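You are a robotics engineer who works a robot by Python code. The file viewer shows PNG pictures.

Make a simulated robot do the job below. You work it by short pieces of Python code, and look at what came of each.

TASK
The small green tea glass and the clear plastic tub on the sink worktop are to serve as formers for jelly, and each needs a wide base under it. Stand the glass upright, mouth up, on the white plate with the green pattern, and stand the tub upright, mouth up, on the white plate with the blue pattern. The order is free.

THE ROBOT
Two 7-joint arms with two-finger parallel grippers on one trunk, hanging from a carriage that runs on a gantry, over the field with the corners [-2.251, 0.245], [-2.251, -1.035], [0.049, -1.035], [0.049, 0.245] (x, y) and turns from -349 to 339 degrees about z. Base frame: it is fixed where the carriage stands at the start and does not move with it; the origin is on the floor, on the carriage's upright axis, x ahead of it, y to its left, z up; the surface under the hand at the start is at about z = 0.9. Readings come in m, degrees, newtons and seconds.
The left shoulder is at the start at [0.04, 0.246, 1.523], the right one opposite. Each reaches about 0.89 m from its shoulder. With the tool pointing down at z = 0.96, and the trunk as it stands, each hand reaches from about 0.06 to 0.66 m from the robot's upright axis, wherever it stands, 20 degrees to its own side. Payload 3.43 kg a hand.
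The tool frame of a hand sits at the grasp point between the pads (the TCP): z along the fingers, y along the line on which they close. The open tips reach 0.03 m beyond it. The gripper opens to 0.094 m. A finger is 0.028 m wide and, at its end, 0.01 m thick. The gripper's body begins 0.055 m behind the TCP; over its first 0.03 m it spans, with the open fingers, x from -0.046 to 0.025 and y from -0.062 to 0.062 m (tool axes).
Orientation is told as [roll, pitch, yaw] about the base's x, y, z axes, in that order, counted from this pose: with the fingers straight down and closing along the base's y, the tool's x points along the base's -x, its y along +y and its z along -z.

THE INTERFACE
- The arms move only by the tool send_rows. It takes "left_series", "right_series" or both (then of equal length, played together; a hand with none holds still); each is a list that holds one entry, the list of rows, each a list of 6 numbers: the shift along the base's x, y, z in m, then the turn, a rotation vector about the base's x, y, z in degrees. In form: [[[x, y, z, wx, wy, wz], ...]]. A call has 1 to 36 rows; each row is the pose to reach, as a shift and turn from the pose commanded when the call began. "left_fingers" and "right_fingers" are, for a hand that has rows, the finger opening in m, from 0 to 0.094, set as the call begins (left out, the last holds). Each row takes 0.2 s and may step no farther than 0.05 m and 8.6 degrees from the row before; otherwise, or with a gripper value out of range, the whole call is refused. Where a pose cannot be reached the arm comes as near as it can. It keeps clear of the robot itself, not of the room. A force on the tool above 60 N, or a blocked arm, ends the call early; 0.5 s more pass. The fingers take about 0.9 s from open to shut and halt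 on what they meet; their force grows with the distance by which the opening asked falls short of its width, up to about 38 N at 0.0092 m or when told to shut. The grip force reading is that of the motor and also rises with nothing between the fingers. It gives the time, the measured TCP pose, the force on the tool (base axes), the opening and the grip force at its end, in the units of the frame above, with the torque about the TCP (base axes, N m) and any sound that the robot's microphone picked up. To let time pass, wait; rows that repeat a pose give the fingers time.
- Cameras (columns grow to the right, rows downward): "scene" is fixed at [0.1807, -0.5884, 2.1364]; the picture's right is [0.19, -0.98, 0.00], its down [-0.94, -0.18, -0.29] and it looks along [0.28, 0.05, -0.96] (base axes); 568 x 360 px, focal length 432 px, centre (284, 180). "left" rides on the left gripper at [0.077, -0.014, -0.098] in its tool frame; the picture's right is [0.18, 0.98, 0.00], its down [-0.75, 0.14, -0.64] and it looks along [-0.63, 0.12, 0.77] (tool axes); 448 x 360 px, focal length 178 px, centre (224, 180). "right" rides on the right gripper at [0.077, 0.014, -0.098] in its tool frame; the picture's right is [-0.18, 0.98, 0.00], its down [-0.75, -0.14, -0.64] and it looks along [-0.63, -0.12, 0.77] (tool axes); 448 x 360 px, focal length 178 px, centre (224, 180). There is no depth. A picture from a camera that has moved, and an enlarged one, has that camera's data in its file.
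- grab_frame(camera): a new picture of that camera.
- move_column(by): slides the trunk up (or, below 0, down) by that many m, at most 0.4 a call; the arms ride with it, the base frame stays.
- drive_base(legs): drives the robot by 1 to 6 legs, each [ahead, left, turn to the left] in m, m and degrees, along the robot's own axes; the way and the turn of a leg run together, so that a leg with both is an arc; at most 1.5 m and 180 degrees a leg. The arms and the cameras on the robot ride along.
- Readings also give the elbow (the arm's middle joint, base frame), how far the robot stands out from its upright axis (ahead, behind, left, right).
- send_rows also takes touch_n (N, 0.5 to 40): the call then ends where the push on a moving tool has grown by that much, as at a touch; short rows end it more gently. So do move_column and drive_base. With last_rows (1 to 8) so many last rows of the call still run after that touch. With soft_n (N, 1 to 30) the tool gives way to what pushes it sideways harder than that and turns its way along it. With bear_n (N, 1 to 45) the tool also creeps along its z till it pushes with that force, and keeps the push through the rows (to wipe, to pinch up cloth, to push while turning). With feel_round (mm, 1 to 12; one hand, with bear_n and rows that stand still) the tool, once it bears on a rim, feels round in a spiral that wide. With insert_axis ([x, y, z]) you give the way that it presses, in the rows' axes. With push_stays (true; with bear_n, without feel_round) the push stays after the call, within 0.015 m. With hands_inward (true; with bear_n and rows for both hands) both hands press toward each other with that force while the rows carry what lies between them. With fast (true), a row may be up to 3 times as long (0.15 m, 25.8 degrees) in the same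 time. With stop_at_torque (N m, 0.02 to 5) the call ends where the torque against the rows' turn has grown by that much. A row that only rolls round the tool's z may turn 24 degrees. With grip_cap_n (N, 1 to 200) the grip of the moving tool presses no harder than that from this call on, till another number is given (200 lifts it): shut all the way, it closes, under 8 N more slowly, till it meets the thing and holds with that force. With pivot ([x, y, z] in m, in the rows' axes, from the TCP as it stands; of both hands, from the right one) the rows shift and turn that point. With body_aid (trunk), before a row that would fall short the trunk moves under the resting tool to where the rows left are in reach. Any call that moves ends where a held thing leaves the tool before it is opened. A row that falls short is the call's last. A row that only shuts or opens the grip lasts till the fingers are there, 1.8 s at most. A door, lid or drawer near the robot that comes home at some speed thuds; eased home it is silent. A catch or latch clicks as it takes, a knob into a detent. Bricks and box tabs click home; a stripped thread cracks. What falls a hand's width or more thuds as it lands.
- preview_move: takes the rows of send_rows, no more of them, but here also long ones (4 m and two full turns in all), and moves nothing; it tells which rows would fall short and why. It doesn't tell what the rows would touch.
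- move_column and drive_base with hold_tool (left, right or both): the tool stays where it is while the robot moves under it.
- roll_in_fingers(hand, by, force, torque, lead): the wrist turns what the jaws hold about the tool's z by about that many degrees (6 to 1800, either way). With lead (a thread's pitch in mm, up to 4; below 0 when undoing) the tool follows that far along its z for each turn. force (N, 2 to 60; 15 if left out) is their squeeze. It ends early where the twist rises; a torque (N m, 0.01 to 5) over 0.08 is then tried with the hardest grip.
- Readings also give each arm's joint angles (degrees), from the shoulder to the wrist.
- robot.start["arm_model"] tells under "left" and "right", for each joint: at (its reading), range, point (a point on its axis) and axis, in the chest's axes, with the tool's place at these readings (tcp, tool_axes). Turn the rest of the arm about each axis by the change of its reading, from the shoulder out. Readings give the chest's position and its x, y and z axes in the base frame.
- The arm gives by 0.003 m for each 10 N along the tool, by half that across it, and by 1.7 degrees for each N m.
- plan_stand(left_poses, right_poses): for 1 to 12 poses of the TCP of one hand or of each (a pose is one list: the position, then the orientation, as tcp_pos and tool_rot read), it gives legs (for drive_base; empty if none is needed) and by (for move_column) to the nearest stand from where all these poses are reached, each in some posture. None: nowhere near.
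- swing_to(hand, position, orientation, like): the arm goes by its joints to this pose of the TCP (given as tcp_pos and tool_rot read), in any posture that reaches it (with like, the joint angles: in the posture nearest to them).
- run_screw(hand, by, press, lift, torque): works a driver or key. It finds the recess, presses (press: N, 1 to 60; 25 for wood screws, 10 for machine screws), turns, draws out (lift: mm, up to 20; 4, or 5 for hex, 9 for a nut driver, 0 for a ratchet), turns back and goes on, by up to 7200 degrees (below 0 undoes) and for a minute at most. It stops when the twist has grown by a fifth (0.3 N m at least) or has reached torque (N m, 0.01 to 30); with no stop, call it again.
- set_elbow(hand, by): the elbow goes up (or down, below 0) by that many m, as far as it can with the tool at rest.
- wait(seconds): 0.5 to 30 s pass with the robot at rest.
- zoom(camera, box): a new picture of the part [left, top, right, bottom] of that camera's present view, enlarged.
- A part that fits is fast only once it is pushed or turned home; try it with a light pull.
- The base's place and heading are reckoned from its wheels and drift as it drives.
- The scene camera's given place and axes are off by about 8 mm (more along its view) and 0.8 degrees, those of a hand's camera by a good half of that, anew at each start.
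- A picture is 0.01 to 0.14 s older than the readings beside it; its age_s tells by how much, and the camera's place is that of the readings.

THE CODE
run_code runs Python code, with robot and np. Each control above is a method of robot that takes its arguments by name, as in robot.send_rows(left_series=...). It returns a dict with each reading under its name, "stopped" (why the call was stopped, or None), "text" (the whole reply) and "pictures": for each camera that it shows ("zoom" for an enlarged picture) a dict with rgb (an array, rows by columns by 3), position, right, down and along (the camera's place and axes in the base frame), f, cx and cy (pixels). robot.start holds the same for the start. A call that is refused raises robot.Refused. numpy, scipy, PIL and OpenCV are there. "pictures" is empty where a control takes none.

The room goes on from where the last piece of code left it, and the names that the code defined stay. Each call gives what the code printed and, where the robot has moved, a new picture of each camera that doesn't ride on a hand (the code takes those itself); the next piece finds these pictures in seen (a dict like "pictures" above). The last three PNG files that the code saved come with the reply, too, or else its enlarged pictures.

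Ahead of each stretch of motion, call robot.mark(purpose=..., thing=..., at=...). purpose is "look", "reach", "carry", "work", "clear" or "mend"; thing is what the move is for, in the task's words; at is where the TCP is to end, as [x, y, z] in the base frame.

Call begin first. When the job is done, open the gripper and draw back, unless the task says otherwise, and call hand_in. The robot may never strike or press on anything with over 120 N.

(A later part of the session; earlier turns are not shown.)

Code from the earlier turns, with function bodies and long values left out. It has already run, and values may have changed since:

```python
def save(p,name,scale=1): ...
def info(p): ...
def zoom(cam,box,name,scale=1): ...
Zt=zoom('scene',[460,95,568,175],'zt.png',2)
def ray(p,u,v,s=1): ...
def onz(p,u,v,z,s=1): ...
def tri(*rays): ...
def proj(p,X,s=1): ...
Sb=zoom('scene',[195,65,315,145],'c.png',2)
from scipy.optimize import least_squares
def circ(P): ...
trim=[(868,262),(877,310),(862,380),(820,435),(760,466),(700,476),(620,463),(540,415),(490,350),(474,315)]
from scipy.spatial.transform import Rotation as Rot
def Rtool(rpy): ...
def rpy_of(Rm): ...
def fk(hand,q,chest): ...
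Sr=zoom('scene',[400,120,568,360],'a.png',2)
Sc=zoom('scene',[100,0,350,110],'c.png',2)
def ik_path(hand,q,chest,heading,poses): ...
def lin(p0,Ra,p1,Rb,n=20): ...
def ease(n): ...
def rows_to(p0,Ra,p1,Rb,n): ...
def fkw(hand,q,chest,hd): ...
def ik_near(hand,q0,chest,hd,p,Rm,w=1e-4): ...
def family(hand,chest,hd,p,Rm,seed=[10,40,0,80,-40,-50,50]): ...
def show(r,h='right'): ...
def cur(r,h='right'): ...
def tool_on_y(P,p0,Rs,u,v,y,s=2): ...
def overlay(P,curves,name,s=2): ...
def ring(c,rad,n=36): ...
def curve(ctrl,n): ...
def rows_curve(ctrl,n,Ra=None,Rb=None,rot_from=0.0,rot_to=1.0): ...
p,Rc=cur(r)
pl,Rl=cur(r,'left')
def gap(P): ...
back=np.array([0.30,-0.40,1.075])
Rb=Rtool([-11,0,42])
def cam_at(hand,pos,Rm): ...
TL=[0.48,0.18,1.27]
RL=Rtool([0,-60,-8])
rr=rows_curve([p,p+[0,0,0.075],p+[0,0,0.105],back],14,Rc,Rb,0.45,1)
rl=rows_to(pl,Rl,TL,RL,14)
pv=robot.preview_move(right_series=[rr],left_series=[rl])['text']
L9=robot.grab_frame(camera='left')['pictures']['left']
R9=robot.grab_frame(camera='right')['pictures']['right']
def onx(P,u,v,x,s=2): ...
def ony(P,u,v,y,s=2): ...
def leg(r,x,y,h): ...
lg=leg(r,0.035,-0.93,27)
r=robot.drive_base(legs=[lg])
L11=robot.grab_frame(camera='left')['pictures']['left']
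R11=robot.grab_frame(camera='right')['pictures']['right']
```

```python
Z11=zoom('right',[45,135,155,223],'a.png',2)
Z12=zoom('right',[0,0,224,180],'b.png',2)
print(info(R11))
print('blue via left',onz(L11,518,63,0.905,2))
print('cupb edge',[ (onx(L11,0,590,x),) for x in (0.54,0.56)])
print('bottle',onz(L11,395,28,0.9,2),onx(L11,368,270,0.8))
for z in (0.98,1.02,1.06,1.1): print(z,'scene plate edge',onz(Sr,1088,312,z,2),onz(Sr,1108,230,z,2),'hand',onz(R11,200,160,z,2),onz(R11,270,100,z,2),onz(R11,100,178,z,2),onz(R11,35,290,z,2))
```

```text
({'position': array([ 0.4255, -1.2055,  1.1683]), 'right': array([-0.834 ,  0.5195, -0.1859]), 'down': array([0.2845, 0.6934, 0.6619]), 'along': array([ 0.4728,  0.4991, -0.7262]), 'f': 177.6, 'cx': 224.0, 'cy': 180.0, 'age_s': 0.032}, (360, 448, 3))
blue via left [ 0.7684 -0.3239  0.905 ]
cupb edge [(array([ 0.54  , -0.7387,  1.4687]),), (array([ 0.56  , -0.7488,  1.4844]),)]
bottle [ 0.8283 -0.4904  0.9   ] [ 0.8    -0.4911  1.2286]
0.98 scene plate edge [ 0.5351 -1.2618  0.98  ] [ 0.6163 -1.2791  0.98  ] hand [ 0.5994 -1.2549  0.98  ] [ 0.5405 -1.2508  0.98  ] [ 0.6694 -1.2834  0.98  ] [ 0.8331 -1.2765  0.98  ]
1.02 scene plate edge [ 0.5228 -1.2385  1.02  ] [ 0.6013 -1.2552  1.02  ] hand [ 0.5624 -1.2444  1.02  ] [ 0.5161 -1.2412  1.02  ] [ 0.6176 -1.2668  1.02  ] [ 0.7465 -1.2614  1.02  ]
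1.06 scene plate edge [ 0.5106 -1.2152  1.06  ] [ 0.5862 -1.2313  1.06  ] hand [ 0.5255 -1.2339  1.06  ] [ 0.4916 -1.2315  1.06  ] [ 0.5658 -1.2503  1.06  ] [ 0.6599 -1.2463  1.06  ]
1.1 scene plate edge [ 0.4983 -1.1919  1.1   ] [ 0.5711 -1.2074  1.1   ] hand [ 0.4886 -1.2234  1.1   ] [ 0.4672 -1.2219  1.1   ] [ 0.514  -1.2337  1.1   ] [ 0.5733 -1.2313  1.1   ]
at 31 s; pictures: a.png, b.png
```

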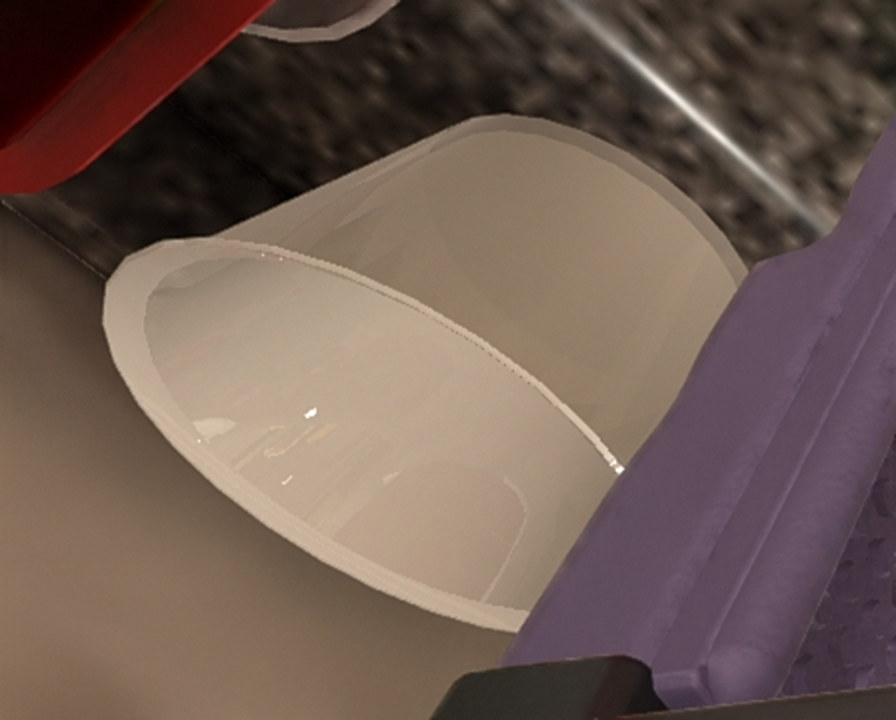

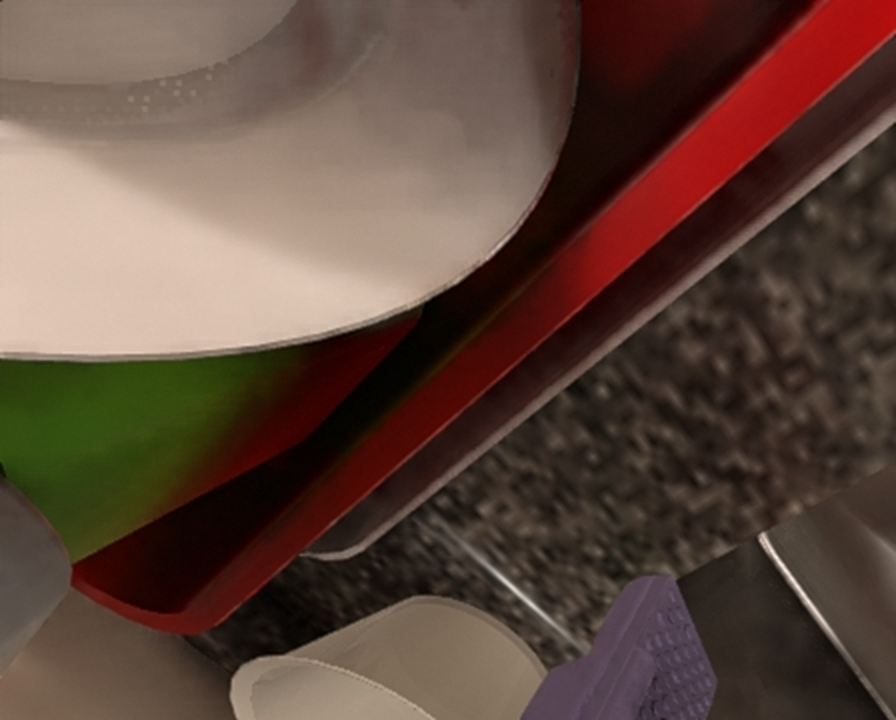

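```python
trim2=[(103,315),(110,278),(150,245),(210,237),(290,250),(380,283),(470,330),(550,390),(615,460),(113,355),(145,412),(210,480),(290,543),(380,592),(460,621),(515,632)]
tin2=[(144,325),(155,285),(200,261),(260,256),(165,385),(230,467),(330,539),(430,587),(520,610),(470,338),(550,398)]
tbot2=[(470,120),(505,114),(560,122),(620,149),(680,193),(725,240),(745,270)]
for z in (0.975,0.98,0.985,0.99): print(z,circ([onz(Z11,*a,z,2) for a in trim2]),circ([onz(Z11,*a,z,2) for a in tin2]),circ([onz(Zt,*a,z,2) for a in trim]))
for z in (0.895,0.9,0.905): print(z,circ([onz(Z11,*a,z,2) for a in tbot2]))
p,Rc=cur(r); ch=np.array(r['chest position']); hd=r['robot x, y, heading'][2]
for dz in (0,-0.08,-0.1):
    for T in ([0.62,-1.135,1.06],[0.73,-1.125,1.04],[0.745,-1.125,0.98]):
        q,e,pts=ik_path('right',r['right_joint angles'],ch+[0,0,dz],hd,lin(p+[0,0,dz],Rc,T,Rtool([-11,0,78])))
        seg=np.linspace(pts[3],pts[4],20)
        print(dz,q.round(),round(e,4),'elbow',pts[3],'j5',pts[4],'to corner',np.min(np.hypot(seg[:,0]-0.55,seg[:,2]-1.475)).round(3))
```

```text
0.975 (array([ 0.8163, -1.1477]), 0.0681, 0.00073) (array([ 0.8105, -1.1487]), 0.0601, 0.00046) (array([ 0.8094, -1.1589]), 0.066, 0.00038)
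0.98 (array([ 0.8062, -1.1492]), 0.0664, 0.00071) (array([ 0.8006, -1.1502]), 0.0586, 0.00045) (array([ 0.8067, -1.1564]), 0.0657, 0.00037)
0.985 (array([ 0.7961, -1.1507]), 0.0646, 0.00069) (array([ 0.7906, -1.1517]), 0.057, 0.00043) (array([ 0.804 , -1.1539]), 0.0654, 0.00037)
0.99 (array([ 0.786 , -1.1522]), 0.0629, 0.00067) (array([ 0.7806, -1.1531]), 0.0554, 0.00042) (array([ 0.8013, -1.1515]), 0.0651, 0.00037)
0.895 (array([ 0.8154, -1.1494]), 0.0475, 0.00037)
0.9 (array([ 0.8083, -1.1505]), 0.0466, 0.00036)
0.905 (array([ 0.8011, -1.1515]), 0.0458, 0.00035)
0 [ 54.  69. -80.  97. -61. -25.  60.] 0.0001 elbow [ 0.4273 -1.3447  1.4384] j5 [ 0.5949 -1.1461  1.3217] to corner 0.1
0 [ 59.  55. -81.  66. -60. -17.  45.] 0.0 elbow [ 0.4687 -1.2704  1.4136] j5 [ 0.6926 -1.1333  1.303 ] to corner 0.091
0 [ 57.  46. -85.  49. -52. -12.  38.] 0.0 elbow [ 0.4743 -1.2265  1.3835] j5 [ 0.7022 -1.1287  1.2435] to corner 0.118
-0.08 [ 60.  74. -75. 105. -74. -22.  66.] 0.0 elbow [ 0.4221 -1.3592  1.3868] j5 [ 0.594  -1.1412  1.3228] to corner 0.127
-0.08 [ 65.  60. -77.  75. -71. -18.  49.] 0.0 elbow [ 0.467  -1.2924  1.3652] j5 [ 0.6951 -1.1336  1.303 ] to corner 0.128
-0.08 [ 62.  54. -80.  63. -63. -16.  44.] 0.0 elbow [ 0.4739 -1.2649  1.3408] j5 [ 0.7066 -1.1329  1.2431] to corner 0.153
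-0.1 [ 62.  74. -74. 106. -77. -21.  68.] 0.0 elbow [ 0.4212 -1.3615  1.3728] j5 [ 0.5931 -1.1398  1.3232] to corner 0.134
-0.1 [ 66.  61. -76.  76. -74. -18.  51.] 0.0 elbow [ 0.4668 -1.2959  1.3522] j5 [ 0.6954 -1.1333  1.303 ] to corner 0.138
-0.1 [ 63.  55. -79.  66. -65. -17.  45.] 0.0 elbow [ 0.4736 -1.2713  1.329 ] j5 [ 0.7074 -1.1332  1.243 ] to corner 0.163
at 31 s; pictures: none, as the robot has not moved
```

```python
robot.mark(purpose='reach',thing='clear plastic tub',at=[0.751,-1.137,0.966])
r=robot.move_column(by=-0.1,hold_tool='right'); show(r); show(r,'left')
p,Rc=cur(r)
Rt=Rtool([-18,0,80])
def tub_tcp(c,zr=0.98):
    out=np.array([-np.sin(np.radians(80)),np.cos(np.radians(80)),0])
    return np.array([c[0],c[1],zr])+0.0627*out+Rt@np.array([-0.0038,-0.0027,0.015])
G=tub_tcp([0.805,-1.150]); PG=G-0.075*Rt[:,2]; print(G,PG)
rows=rows_curve([p,PG-0.035*Rt[:,2],PG],12,Rc,Rt,0,0.8)
print(robot.preview_move(right_series=[rows+[[*(G-p),*rows[-1][3:]]]])['text'])
print(np.round(np.array(rows)[:,:3]+p,3))
```

```text
t 33.0 stopped None pos [0.483, -1.1452, 1.075] rot [-11.0, -0.3, 68.8] F [-0.5, -0.1, 0.8] T [-0.02, -0.01, 0.01] w 0.0845 g 0.0 q [56.8, 85.7, -75.0, 135.1, -79.6, -25.4, 96.1] elbow [0.3795, -1.4014, 1.3997] chest [0.0334, -0.9229, 1.4233]
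t 33.0 stopped None pos [0.379, -0.5474, 1.1722] rot [-0.5, -60.1, 19.6] F [0.6, 0.0, -0.4] T [-0.02, 0.0, 0.02] w 0.0938 g 0.1 q [-8.7, 11.6, -13.8, 136.0, 4.7, -65.5, 7.6] elbow [-0.0888, -0.6426, 1.088] chest [0.0334, -0.9229, 1.4233]
[ 0.751  -1.1366  0.9666] [ 0.7282 -1.1326  1.0379]
every row is in reach
[[ 0.488 -1.145  1.075]
 [ 0.502 -1.144  1.075]
 [ 0.522 -1.143  1.074]
 [ 0.548 -1.141  1.073]
 [ 0.578 -1.139  1.072]
 [ 0.609 -1.138  1.07 ]
 [ 0.64  -1.136  1.067]
 [ 0.67  -1.134  1.063]
 [ 0.695 -1.133  1.057]
 [ 0.715 -1.133  1.05 ]
 [ 0.726 -1.132  1.042]
 [ 0.728 -1.133  1.038]]
at 33 s; pictures: scene
```

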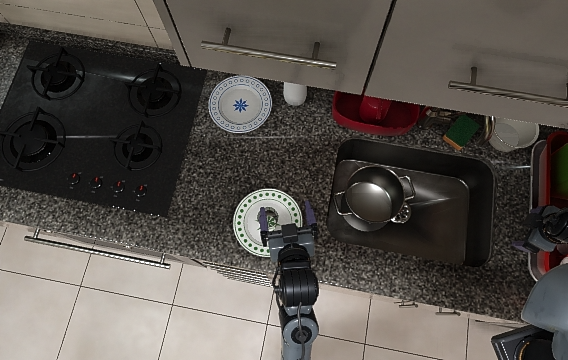

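```python
r=robot.send_rows(right_series=[rows],right_fingers=0.045,grip_cap_n=200); show(r)
R13=robot.grab_frame(camera='right')['pictures']['right']; save(R13,'r.png',2)
Z13=zoom('right',[50,50,290,242],'a.png',2)
overlay(Z13,[ring([0.805,-1.150,0.98],0.066)],'a.png')
S13=zoom('scene',[440,90,568,200],'b.png',2)
```

```text
t 35.7 stopped None pos [0.7276, -1.132, 1.039] rot [-18.0, 0.1, 80.2] F [-0.2, -1.2, 0.7] T [0.04, -0.03, 0.0] w 0.0446 g 0.1 q [61.6, 65.3, -73.4, 84.5, -67.8, -24.7, 49.7] elbow [0.4521, -1.318, 1.3548] chest [0.0333, -0.9229, 1.4237]
    right joints allow a turn about the tool's z of [130.0, -230.0]
at 36 s; pictures: scene, r.png, a.png, b.png
```

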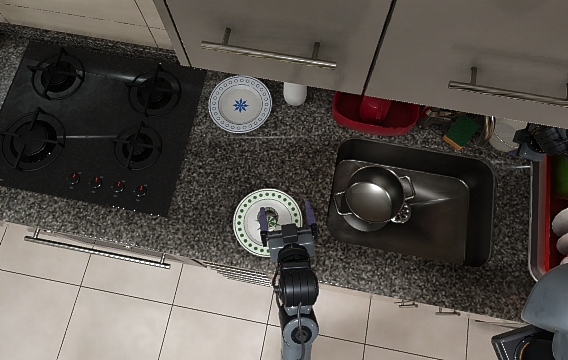

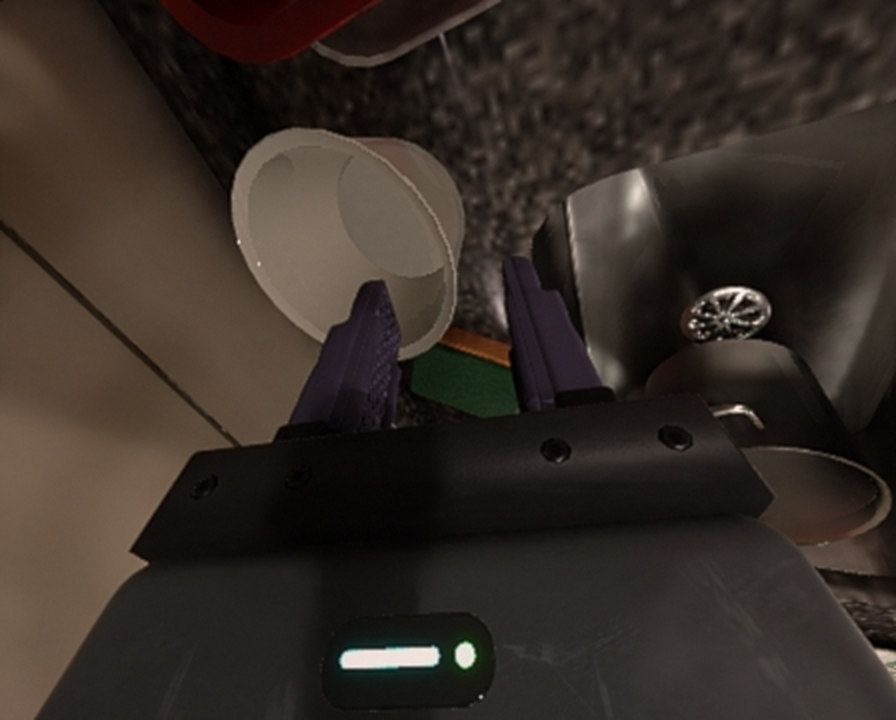

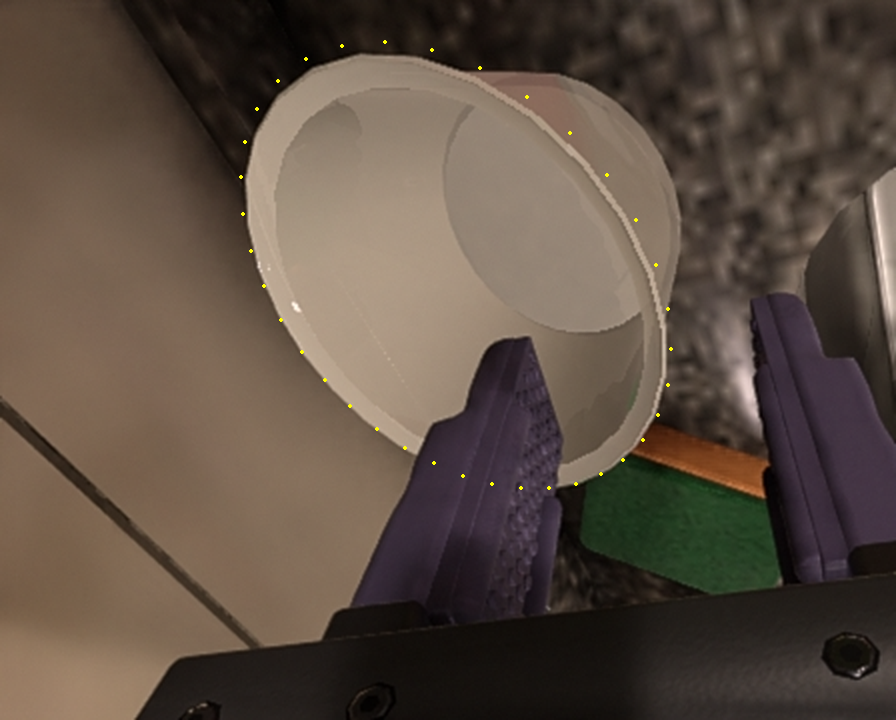

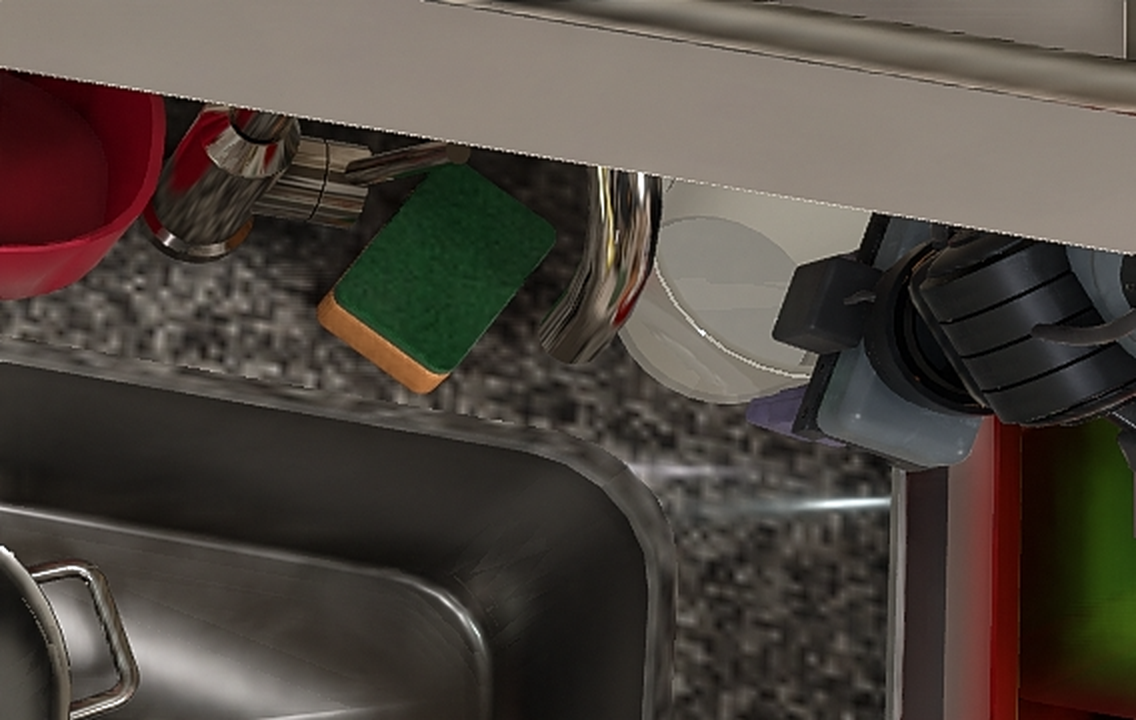

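```python
trim3=[(246,200),(256,130),(290,85),(340,59),(400,55),(465,72),(530,112),(585,167),(630,230),(658,295),(667,355),(658,410),(630,456),(580,483),(405,448),(348,404),(300,348),(265,280)]
tin3=[(275,200),(285,140),(325,102),(400,88),(470,104),(290,270),(345,365),(420,432),(570,463),(620,430),(642,370)]
for z in (0.975,0.98,0.985): print(z,circ([onz(Z13,*a,z,2) for a in trim3]),circ([onz(Z13,*a,z,2) for a in tin3]))
c=circ([onz(Z13,*a,0.98,2) for a in trim3])
p,Rc=cur(r); G=tub_tcp(c[0])+np.array([0.066-c[1],0,0]); print(G)
robot.mark(purpose='reach',thing='clear plastic tub',at=G.round(4).tolist())
r=robot.send_rows(right_series=[rows_to(p,Rc,G,Rc,6)]); show(r)
Z14=zoom('right',[10,40,300,272],'a.png',2)
overlay(Z14,[ring([*c[0],0.98],c[1])],'a.png')
```

```text
0.975 (array([ 0.8102, -1.1469]), 0.0672, 0.0004) (array([ 0.8064, -1.1488]), 0.0585, 0.00094)
0.98 (array([ 0.8056, -1.1487]), 0.065, 0.00039) (array([ 0.8019, -1.1505]), 0.0566, 0.00091)
0.985 (array([ 0.8011, -1.1504]), 0.0627, 0.00037) (array([ 0.7975, -1.1522]), 0.0546, 0.00088)
[ 0.7526 -1.1353  0.9666]
t 37.3 stopped None pos [0.7527, -1.1338, 0.9656] rot [-18.0, 0.1, 80.2] F [0.3, 0.4, -0.3] T [-0.04, 0.03, 0.01] w 0.0446 g 0.1 q [57.0, 58.3, -75.7, 70.1, -56.9, -23.1, 40.6] elbow [0.465, -1.288, 1.3213] chest [0.0333, -0.923, 1.4237]
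    right joints allow a turn about the tool's z of [360.0, -240.0]
at 37 s; pictures: scene, a.png
```

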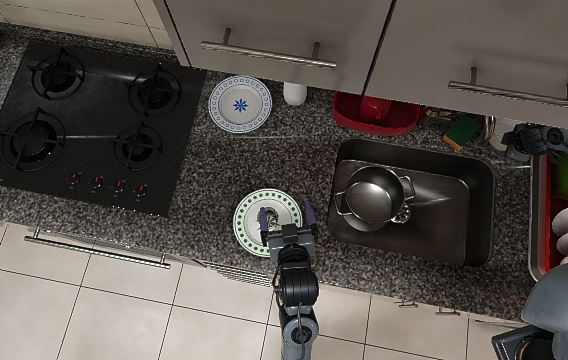

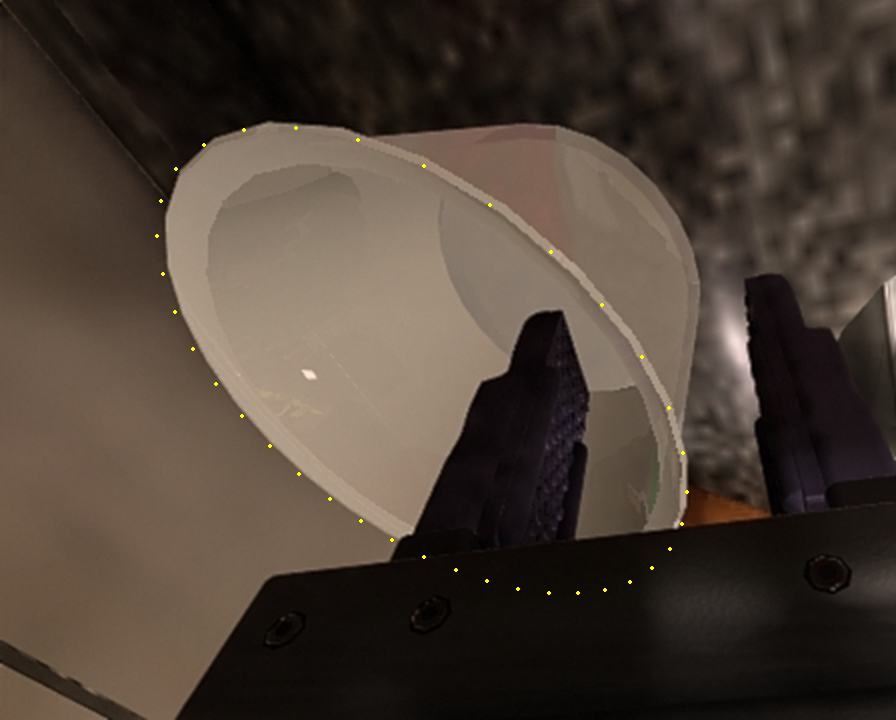

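```python
r=robot.send_rows(right_series=[[[0]*6]],right_fingers=0.0,grip_cap_n=18); show(r)
Z15=zoom('right',[10,40,300,272],'a.png',2)
overlay(Z15,[ring([*c[0],0.98],c[1])],'a.png')
S15=zoom('scene',[440,90,568,200],'b.png',2)
```

```text
t 40.4 stopped None pos [0.7533, -1.1341, 0.9658] rot [-18.0, 0.1, 80.2] F [0.3, -0.2, -0.8] T [0.0, 0.02, 0.02] w 0.0109 g 18.3 q [57.0, 58.2, -75.6, 69.8, -57.0, -23.0, 40.4] elbow [0.4627, -1.2902, 1.3195] chest [0.0334, -0.9229, 1.4237]
    left_mean force [0.05, -0.04, -0.14]
    right_mean force [-0.01, 0.03, -0.12]
    right joints allow a turn about the tool's z of [360.0, -240.0]
at 40 s; pictures: scene, a.png, b.png
```

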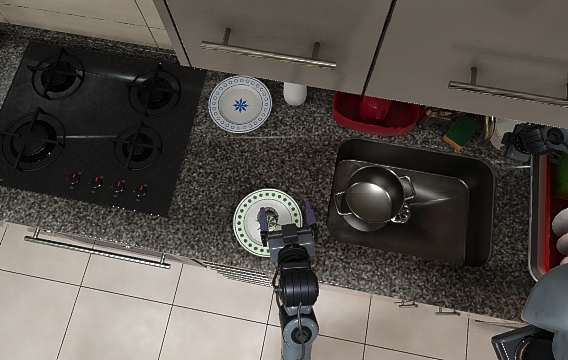

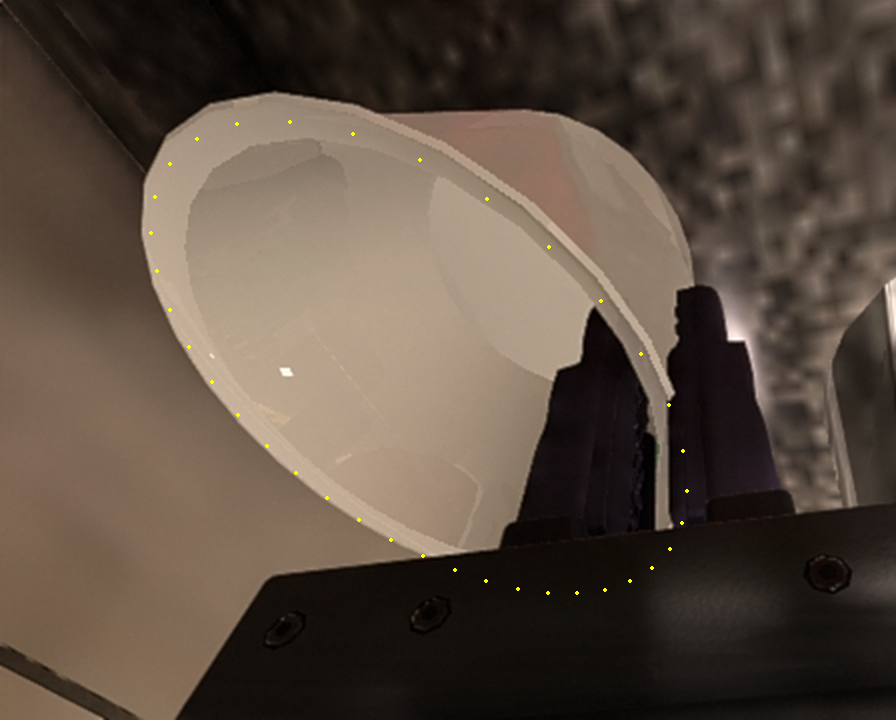

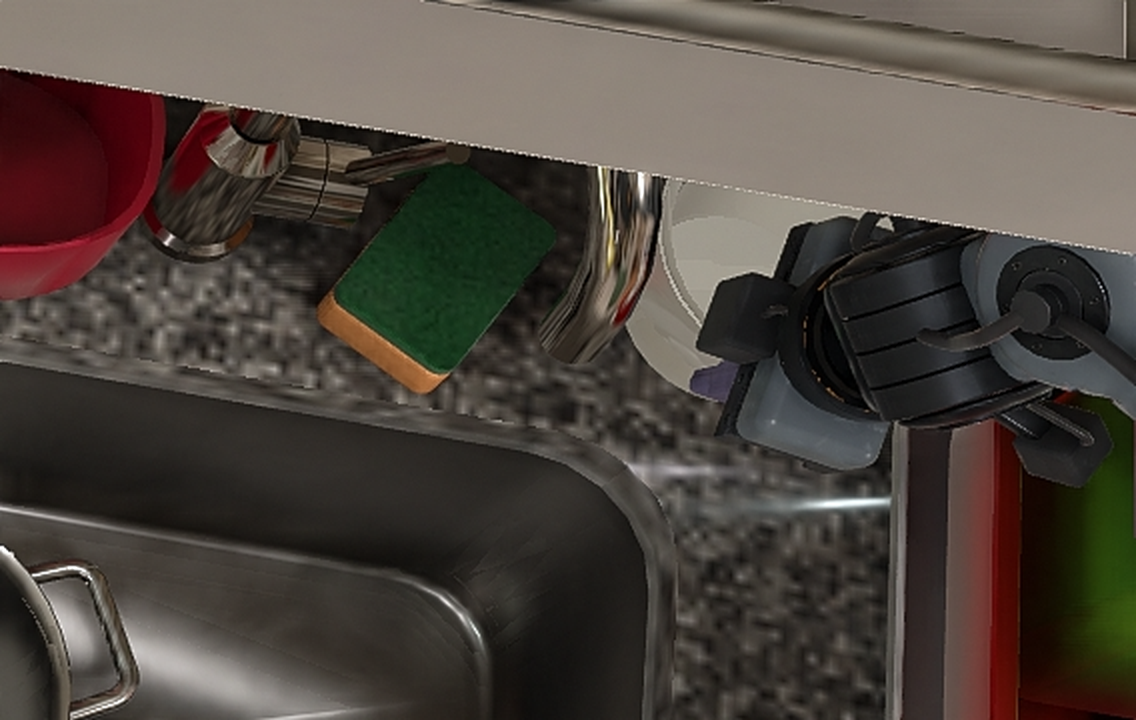

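```python
p,Rc=cur(r); Gp=p.copy(); Gr=Rc.copy()
robot.mark(purpose='carry',thing='clear plastic tub',at=[0.712,-0.312,0.972])
rows=rows_curve([p,p+[-0.015,0,0.07],[0.54,-1.134,1.04]],12)
r=robot.send_rows(right_series=[rows]); show(r)
Z16=zoom('right',[10,40,300,272],'a.png',2)
S16=zoom('scene',[400,100,568,260],'b.png',2)
```

```text
t 43.2 stopped None pos [0.5389, -1.1353, 1.04] rot [-18.0, 0.1, 80.2] F [-0.1, 0.1, -0.5] T [-0.02, 0.05, -0.02] w 0.0109 g 18.7 q [49.5, 81.4, -72.8, 125.3, -69.5, -35.2, 75.3] elbow [0.391, -1.3895, 1.3782] chest [0.0333, -0.9229, 1.4237]
    right joints allow a turn about the tool's z of [90.0, -240.0]
at 43 s; pictures: scene, a.png, b.png
```

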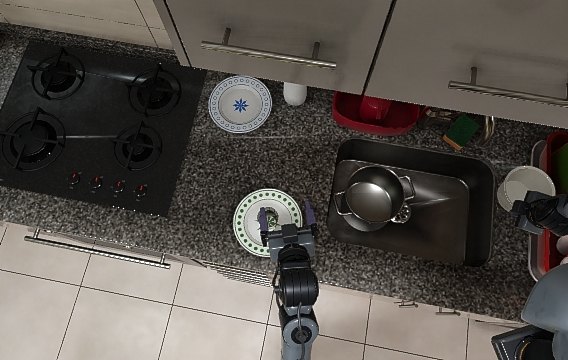

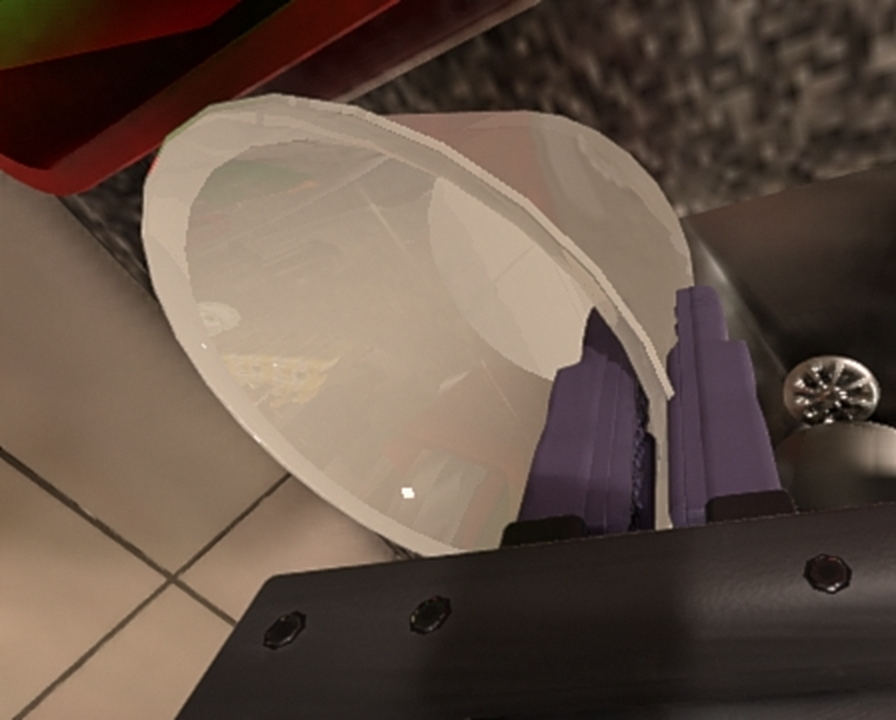

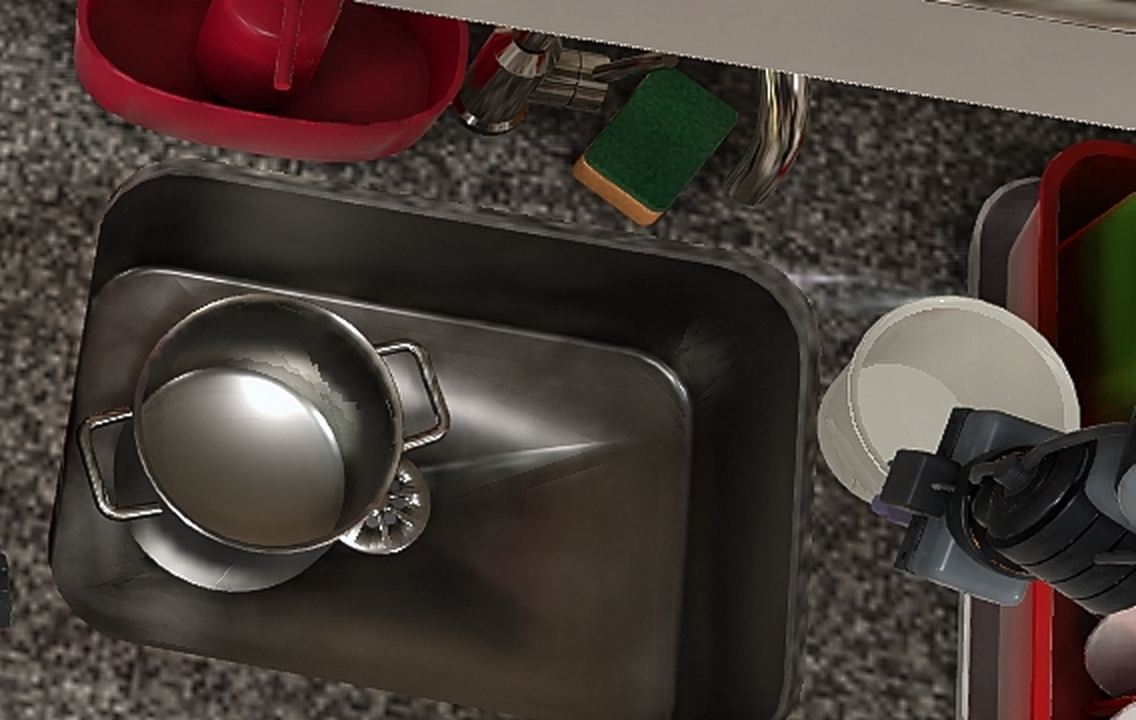

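```python
x0,y0,h0=r['robot x, y, heading']
lg=leg(r,x0,y0+0.82,h0); print(lg)
r=robot.drive_base(legs=[lg]); show(r); show(r,'left'); print(r['robot x, y, heading'])
R17=robot.grab_frame(camera='right')['pictures']['right']; save(R17,'r.png',2)
Z17=zoom('right',[10,40,300,272],'a.png',2)
S17=zoom('scene',[150,65,320,205],'b.png',2)
```

```text
[0.3684415788650352, 0.7325645384288267, 0.0]
t 47.6 stopped None pos [0.5333, -0.3259, 1.0395] rot [-18.0, 0.2, 79.2] F [-0.2, 0.7, -0.2] T [-0.01, 0.04, 0.02] w 0.0108 g 18.6 q [49.5, 81.4, -72.7, 125.2, -69.5, -35.1, 75.2] elbow [0.3773, -0.5768, 1.3776] chest [0.0304, -0.1045, 1.4235]
t 47.6 stopped None pos [0.3821, 0.2656, 1.1709] rot [-0.5, -59.7, 18.6] F [0.1, -0.4, 0.6] T [0.02, -0.01, -0.02] w 0.0938 g 0.2 q [-8.8, 11.6, -13.8, 135.9, 4.7, -65.4, 7.6] elbow [-0.0881, 0.1792, 1.0895] chest [0.0304, -0.1045, 1.4235]
[0.032, -0.1036, 26.1]
at 48 s; pictures: scene, r.png, a.png, b.png
```

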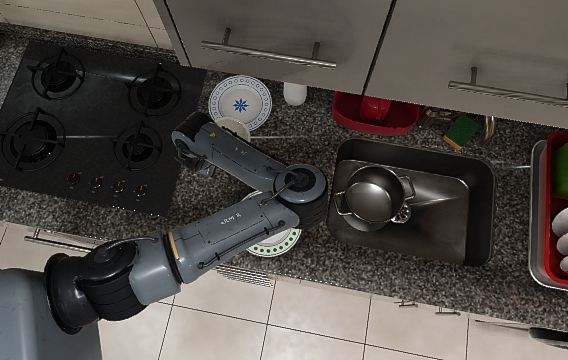

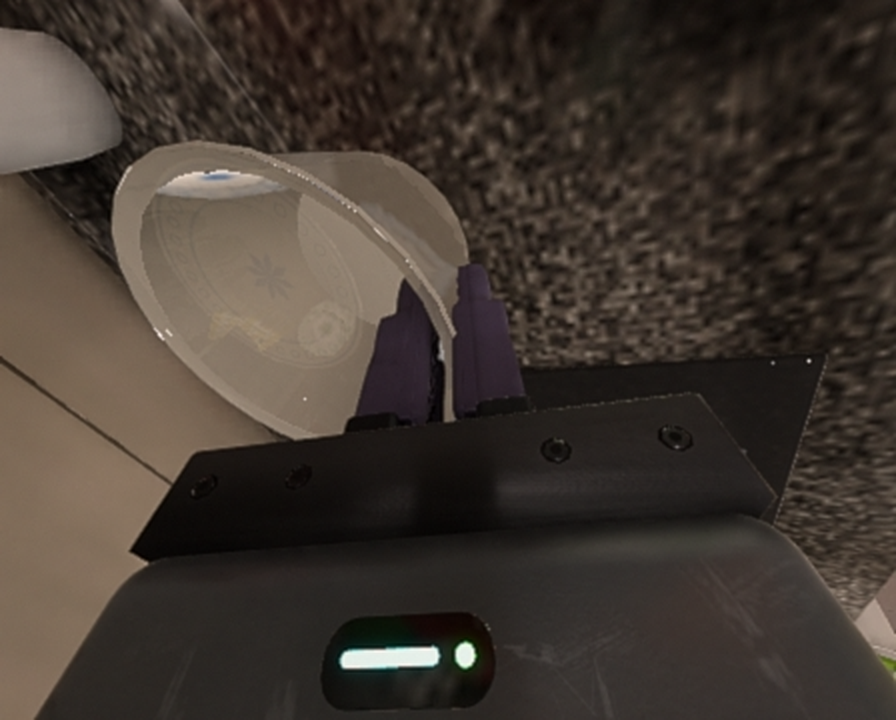

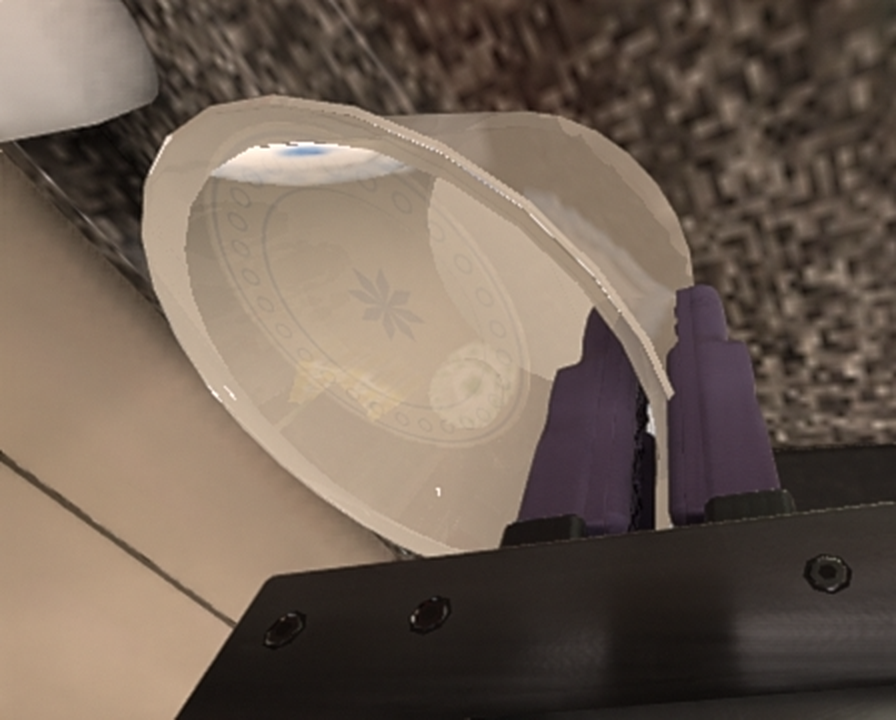

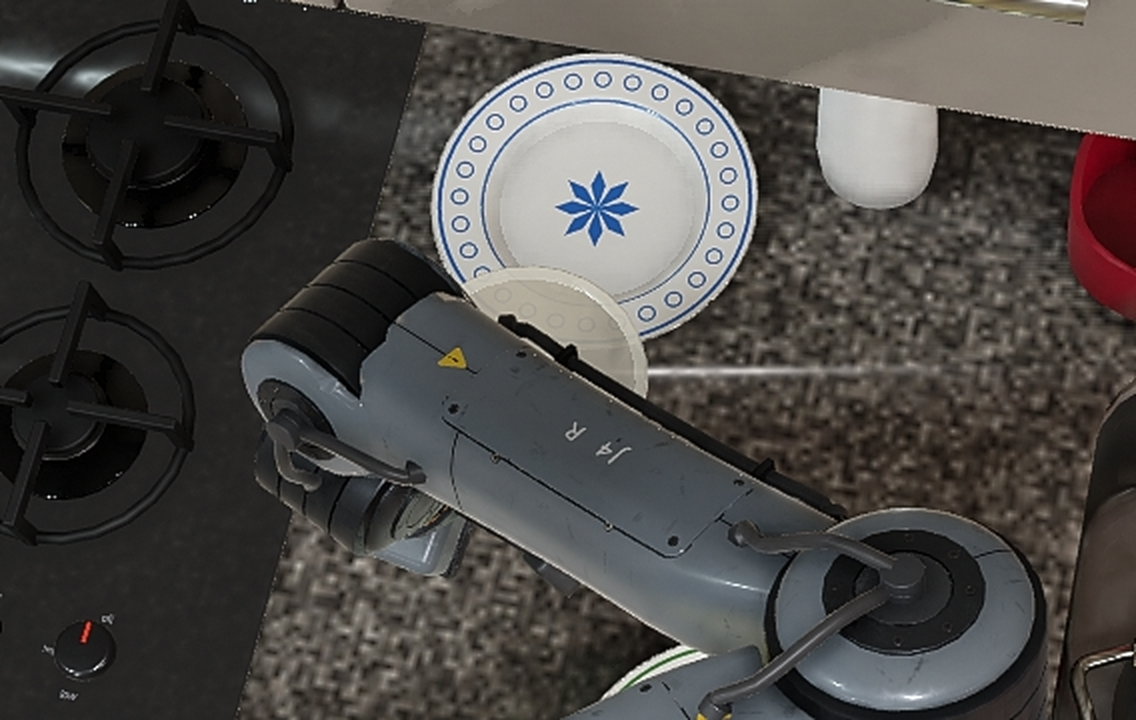

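```python
def fit_tub(P,rim,bot,x0,rr=0.0655,rb=0.0467,h=0.08):
    def f(x):
        n=np.array([x[3],x[4],1.]); n/=np.linalg.norm(n); out=[]
        for pts,c,rad in ((rim,x[:3]+h*n,rr),(bot,x[:3],rb)):
            for a in pts:
                o,d=ray(P,*a,2); X=o+d*((c-o)@n)/(d@n); out.append(np.linalg.norm(X-c)-rad)
        return np.array(out)
    s=least_squares(f,np.r_[x0,0,0]); return s.x[:3],np.degrees(s.x[3:]),s.fun.std()
rimA=[(166,230),(176,175),(210,140),(270,122),(350,129),(430,162),(500,203),(560,251),(610,303),(648,360),(675,415),(688,480),(172,285),(200,350),(250,418),(310,478),(390,535)]
botA=[(555,125),(600,142),(645,178),(680,225),(699,285)]
rimB=[(142,225),(148,170),(170,131),(212,104),(275,95),(355,106),(440,142),(525,199),(600,270),(650,350),(152,280),(180,345),(230,418),(290,477),(360,524),(425,555)]
botB=[(525,112),(560,116),(600,132),(650,178),(680,225),(692,275)]
A=fit_tub(Z14,rimA,botA,[0.805,-1.149,0.9]); print(A)
B=fit_tub(Z17,rimB,botB,[0.59,-0.34,0.975]); print(B)
star=onz(Z17,386,305,0.906,2); print('star',star, 'hob corner',onz(R17,827,353,0.9035,2))
p,Rc=cur(r); print(p, B[0]-p)
print('well radius',np.linalg.norm(onz(Sb,272,364,0.906,2)-onz(Sb,608,364,0.906,2))/2)
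```

```text
(array([ 0.8071, -1.148 ,  0.8978]), array([-0.2003, -0.4492]), np.float64(0.00029186453974546444))
(array([ 0.5871, -0.3439,  0.9736]), array([-2.1108, -0.0419]), np.float64(0.0006578090555828569))
star [ 0.7572 -0.3291  0.906 ] hob corner [ 0.3691 -0.1919  0.9035]
[ 0.5333 -0.3259  1.0395] [ 0.0538 -0.018  -0.0659]
well radius 0.05862488239826676
at 48 s; pictures: none, as the robot has not moved
```

```python
dR=Rot.from_euler('y',1.9,degrees=True).as_matrix(); Rp=dR@Rc
off=dR@(B[0]-p)
Pl=np.array([star[0],star[1],0.9025])-off; print(Pl)
robot.mark(purpose='carry',thing='clear plastic tub',at=Pl.round(4).tolist())
rows=rows_curve([p,Pl+[0,0,0.07],Pl+[0,0,0.02]],11,Rc,Rp)
print(np.round(np.array(rows)[:,:3]+p+off,3))
r=robot.send_rows(right_series=[rows]); show(r)
Z18=zoom('right',[10,20,320,272],'a.png',2)
S18=zoom('scene',[180,65,310,155],'b.png',2)
```

```text
[ 0.7057 -0.3111  0.9702]
[[ 0.589 -0.344  0.972]
 [ 0.602 -0.342  0.972]
 [ 0.62  -0.341  0.971]
 [ 0.642 -0.339  0.97 ]
 [ 0.667 -0.337  0.968]
 [ 0.693 -0.335  0.965]
 [ 0.718 -0.332  0.959]
 [ 0.738 -0.331  0.95 ]
 [ 0.752 -0.33   0.938]
 [ 0.757 -0.329  0.927]
 [ 0.757 -0.329  0.922]]
t 50.2 stopped None pos [0.7033, -0.3109, 0.9906] rot [-16.2, 0.4, 79.3] F [0.2, 0.4, -0.2] T [-0.02, 0.0, 0.03] w 0.0108 g 18.1 q [54.2, 61.6, -69.7, 81.9, -65.1, -27.1, 48.3] elbow [0.4395, -0.4963, 1.3221] chest [0.0302, -0.1044, 1.4235]
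    right joints allow a turn about the tool's z of [130.0, -230.0]
at 50 s; pictures: scene, a.png, b.png
```

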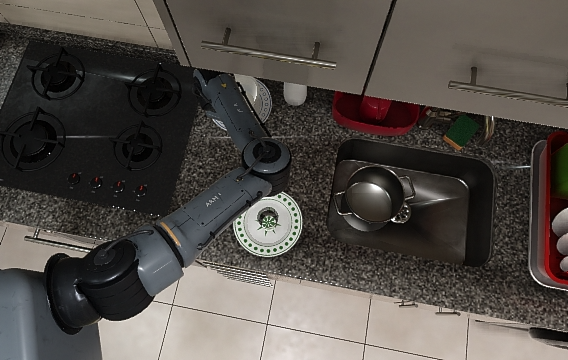

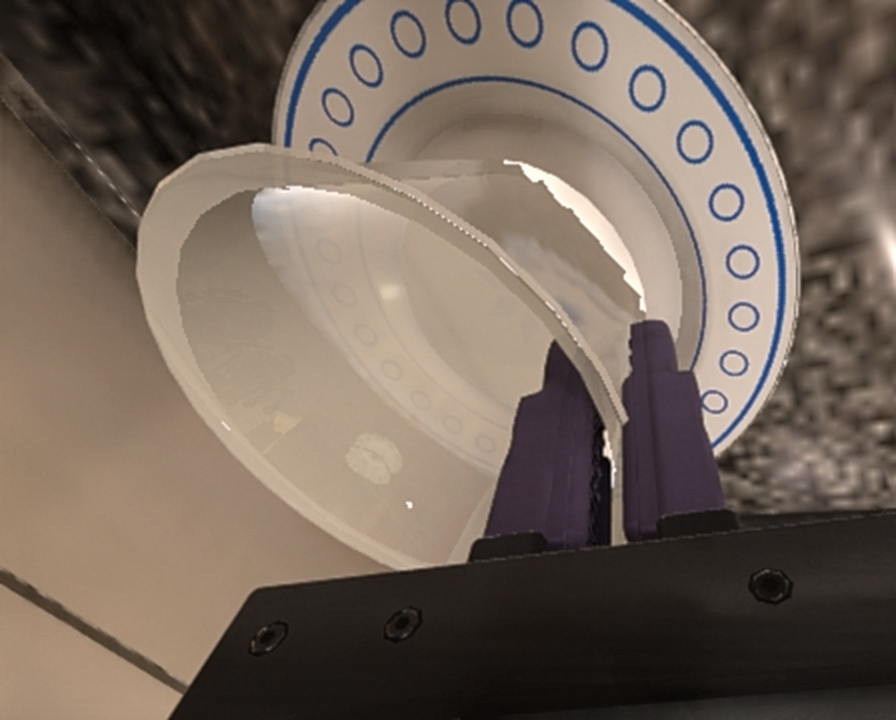

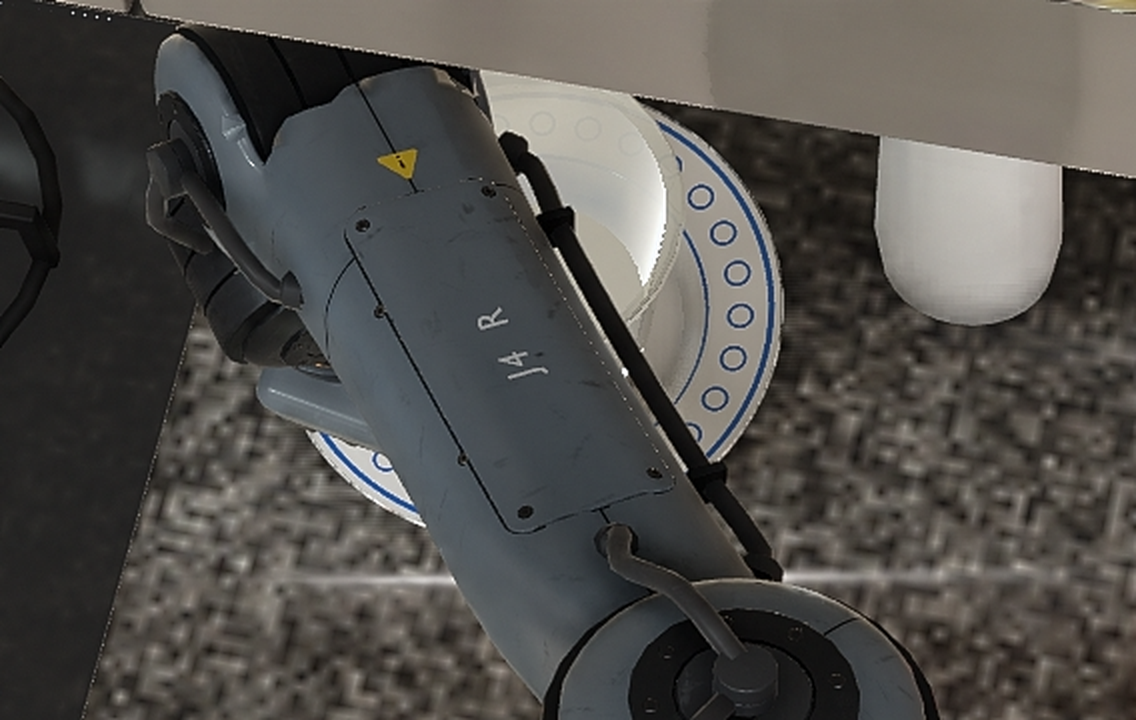

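```python
dots=[(338,106),(367,65),(409,34),(463,20),(525,23),(590,46),(648,88),(695,142),(726,202),(742,262),(743,316),(734,362),(714,402),(329,251),(345,294),(365,334),(392,370),(421,401),(453,425),(486,443)]
for z in (0.915,0.92,0.925): print(z,circ([onz(Z18,*a,z,2) for a in dots]))
sd=circ([onz(Sb,*a,0.92,2) for a in [(449,138),(672,354),(420,568),(198,343),(592,187),(273,516)]]); print(sd)
p,Rc=cur(r); pc=circ([onz(Z18,*a,0.92,2) for a in dots])[0]; d=pc-(p+off)[:2]; print(p+off,d)
if np.linalg.norm(d)<0.01:
    ds=[0.003,0.007,0.011,0.014,0.016,0.018,0.020,0.022,0.024,0.026,0.028]
    rows=[[*(d*min(1,(i+1)/3)).tolist(),-z,0,0,0] for i,z in enumerate(ds)]
    r=robot.send_rows(right_series=[rows],touch_n=2.0); show(r)
Z19=zoom('right',[10,20,320,272],'a.png',2)
```

```text
0.915 (array([ 0.7632, -0.3258]), 0.0834, 0.00029)
0.92 (array([ 0.7599, -0.3274]), 0.0809, 0.00028)
0.925 (array([ 0.7565, -0.3289]), 0.0784, 0.00027)
(array([ 0.7572, -0.3403]), 0.082, 0.00014)
[ 0.7549 -0.3289  0.9229] [0.005  0.0015]
t 52.5 stopped stopped in row 9 (right hand): the force on the tool changed by as much as was asked; the commanded pose now lies on the row's line, as far along as the tool got pos [0.7089, -0.3081, 0.969] rot [-16.4, 0.4, 79.2] F [-0.5, 1.3, 0.9] T [0.04, -0.01, -0.03] w 0.0108 g 19.1 q [53.0, 59.7, -70.3, 78.4, -62.1, -27.1, 46.0] elbow [0.4438, -0.4864, 1.3128] chest [0.0302, -0.1043, 1.4235]
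    right joints allow a turn about the tool's z of [360.0, -230.0]
    stopped in row 9 (right hand) the force on the tool changed by as much as was asked; the commanded pose now lies on the row's line, as far along as the tool got
at 53 s; pictures: scene, a.png
```

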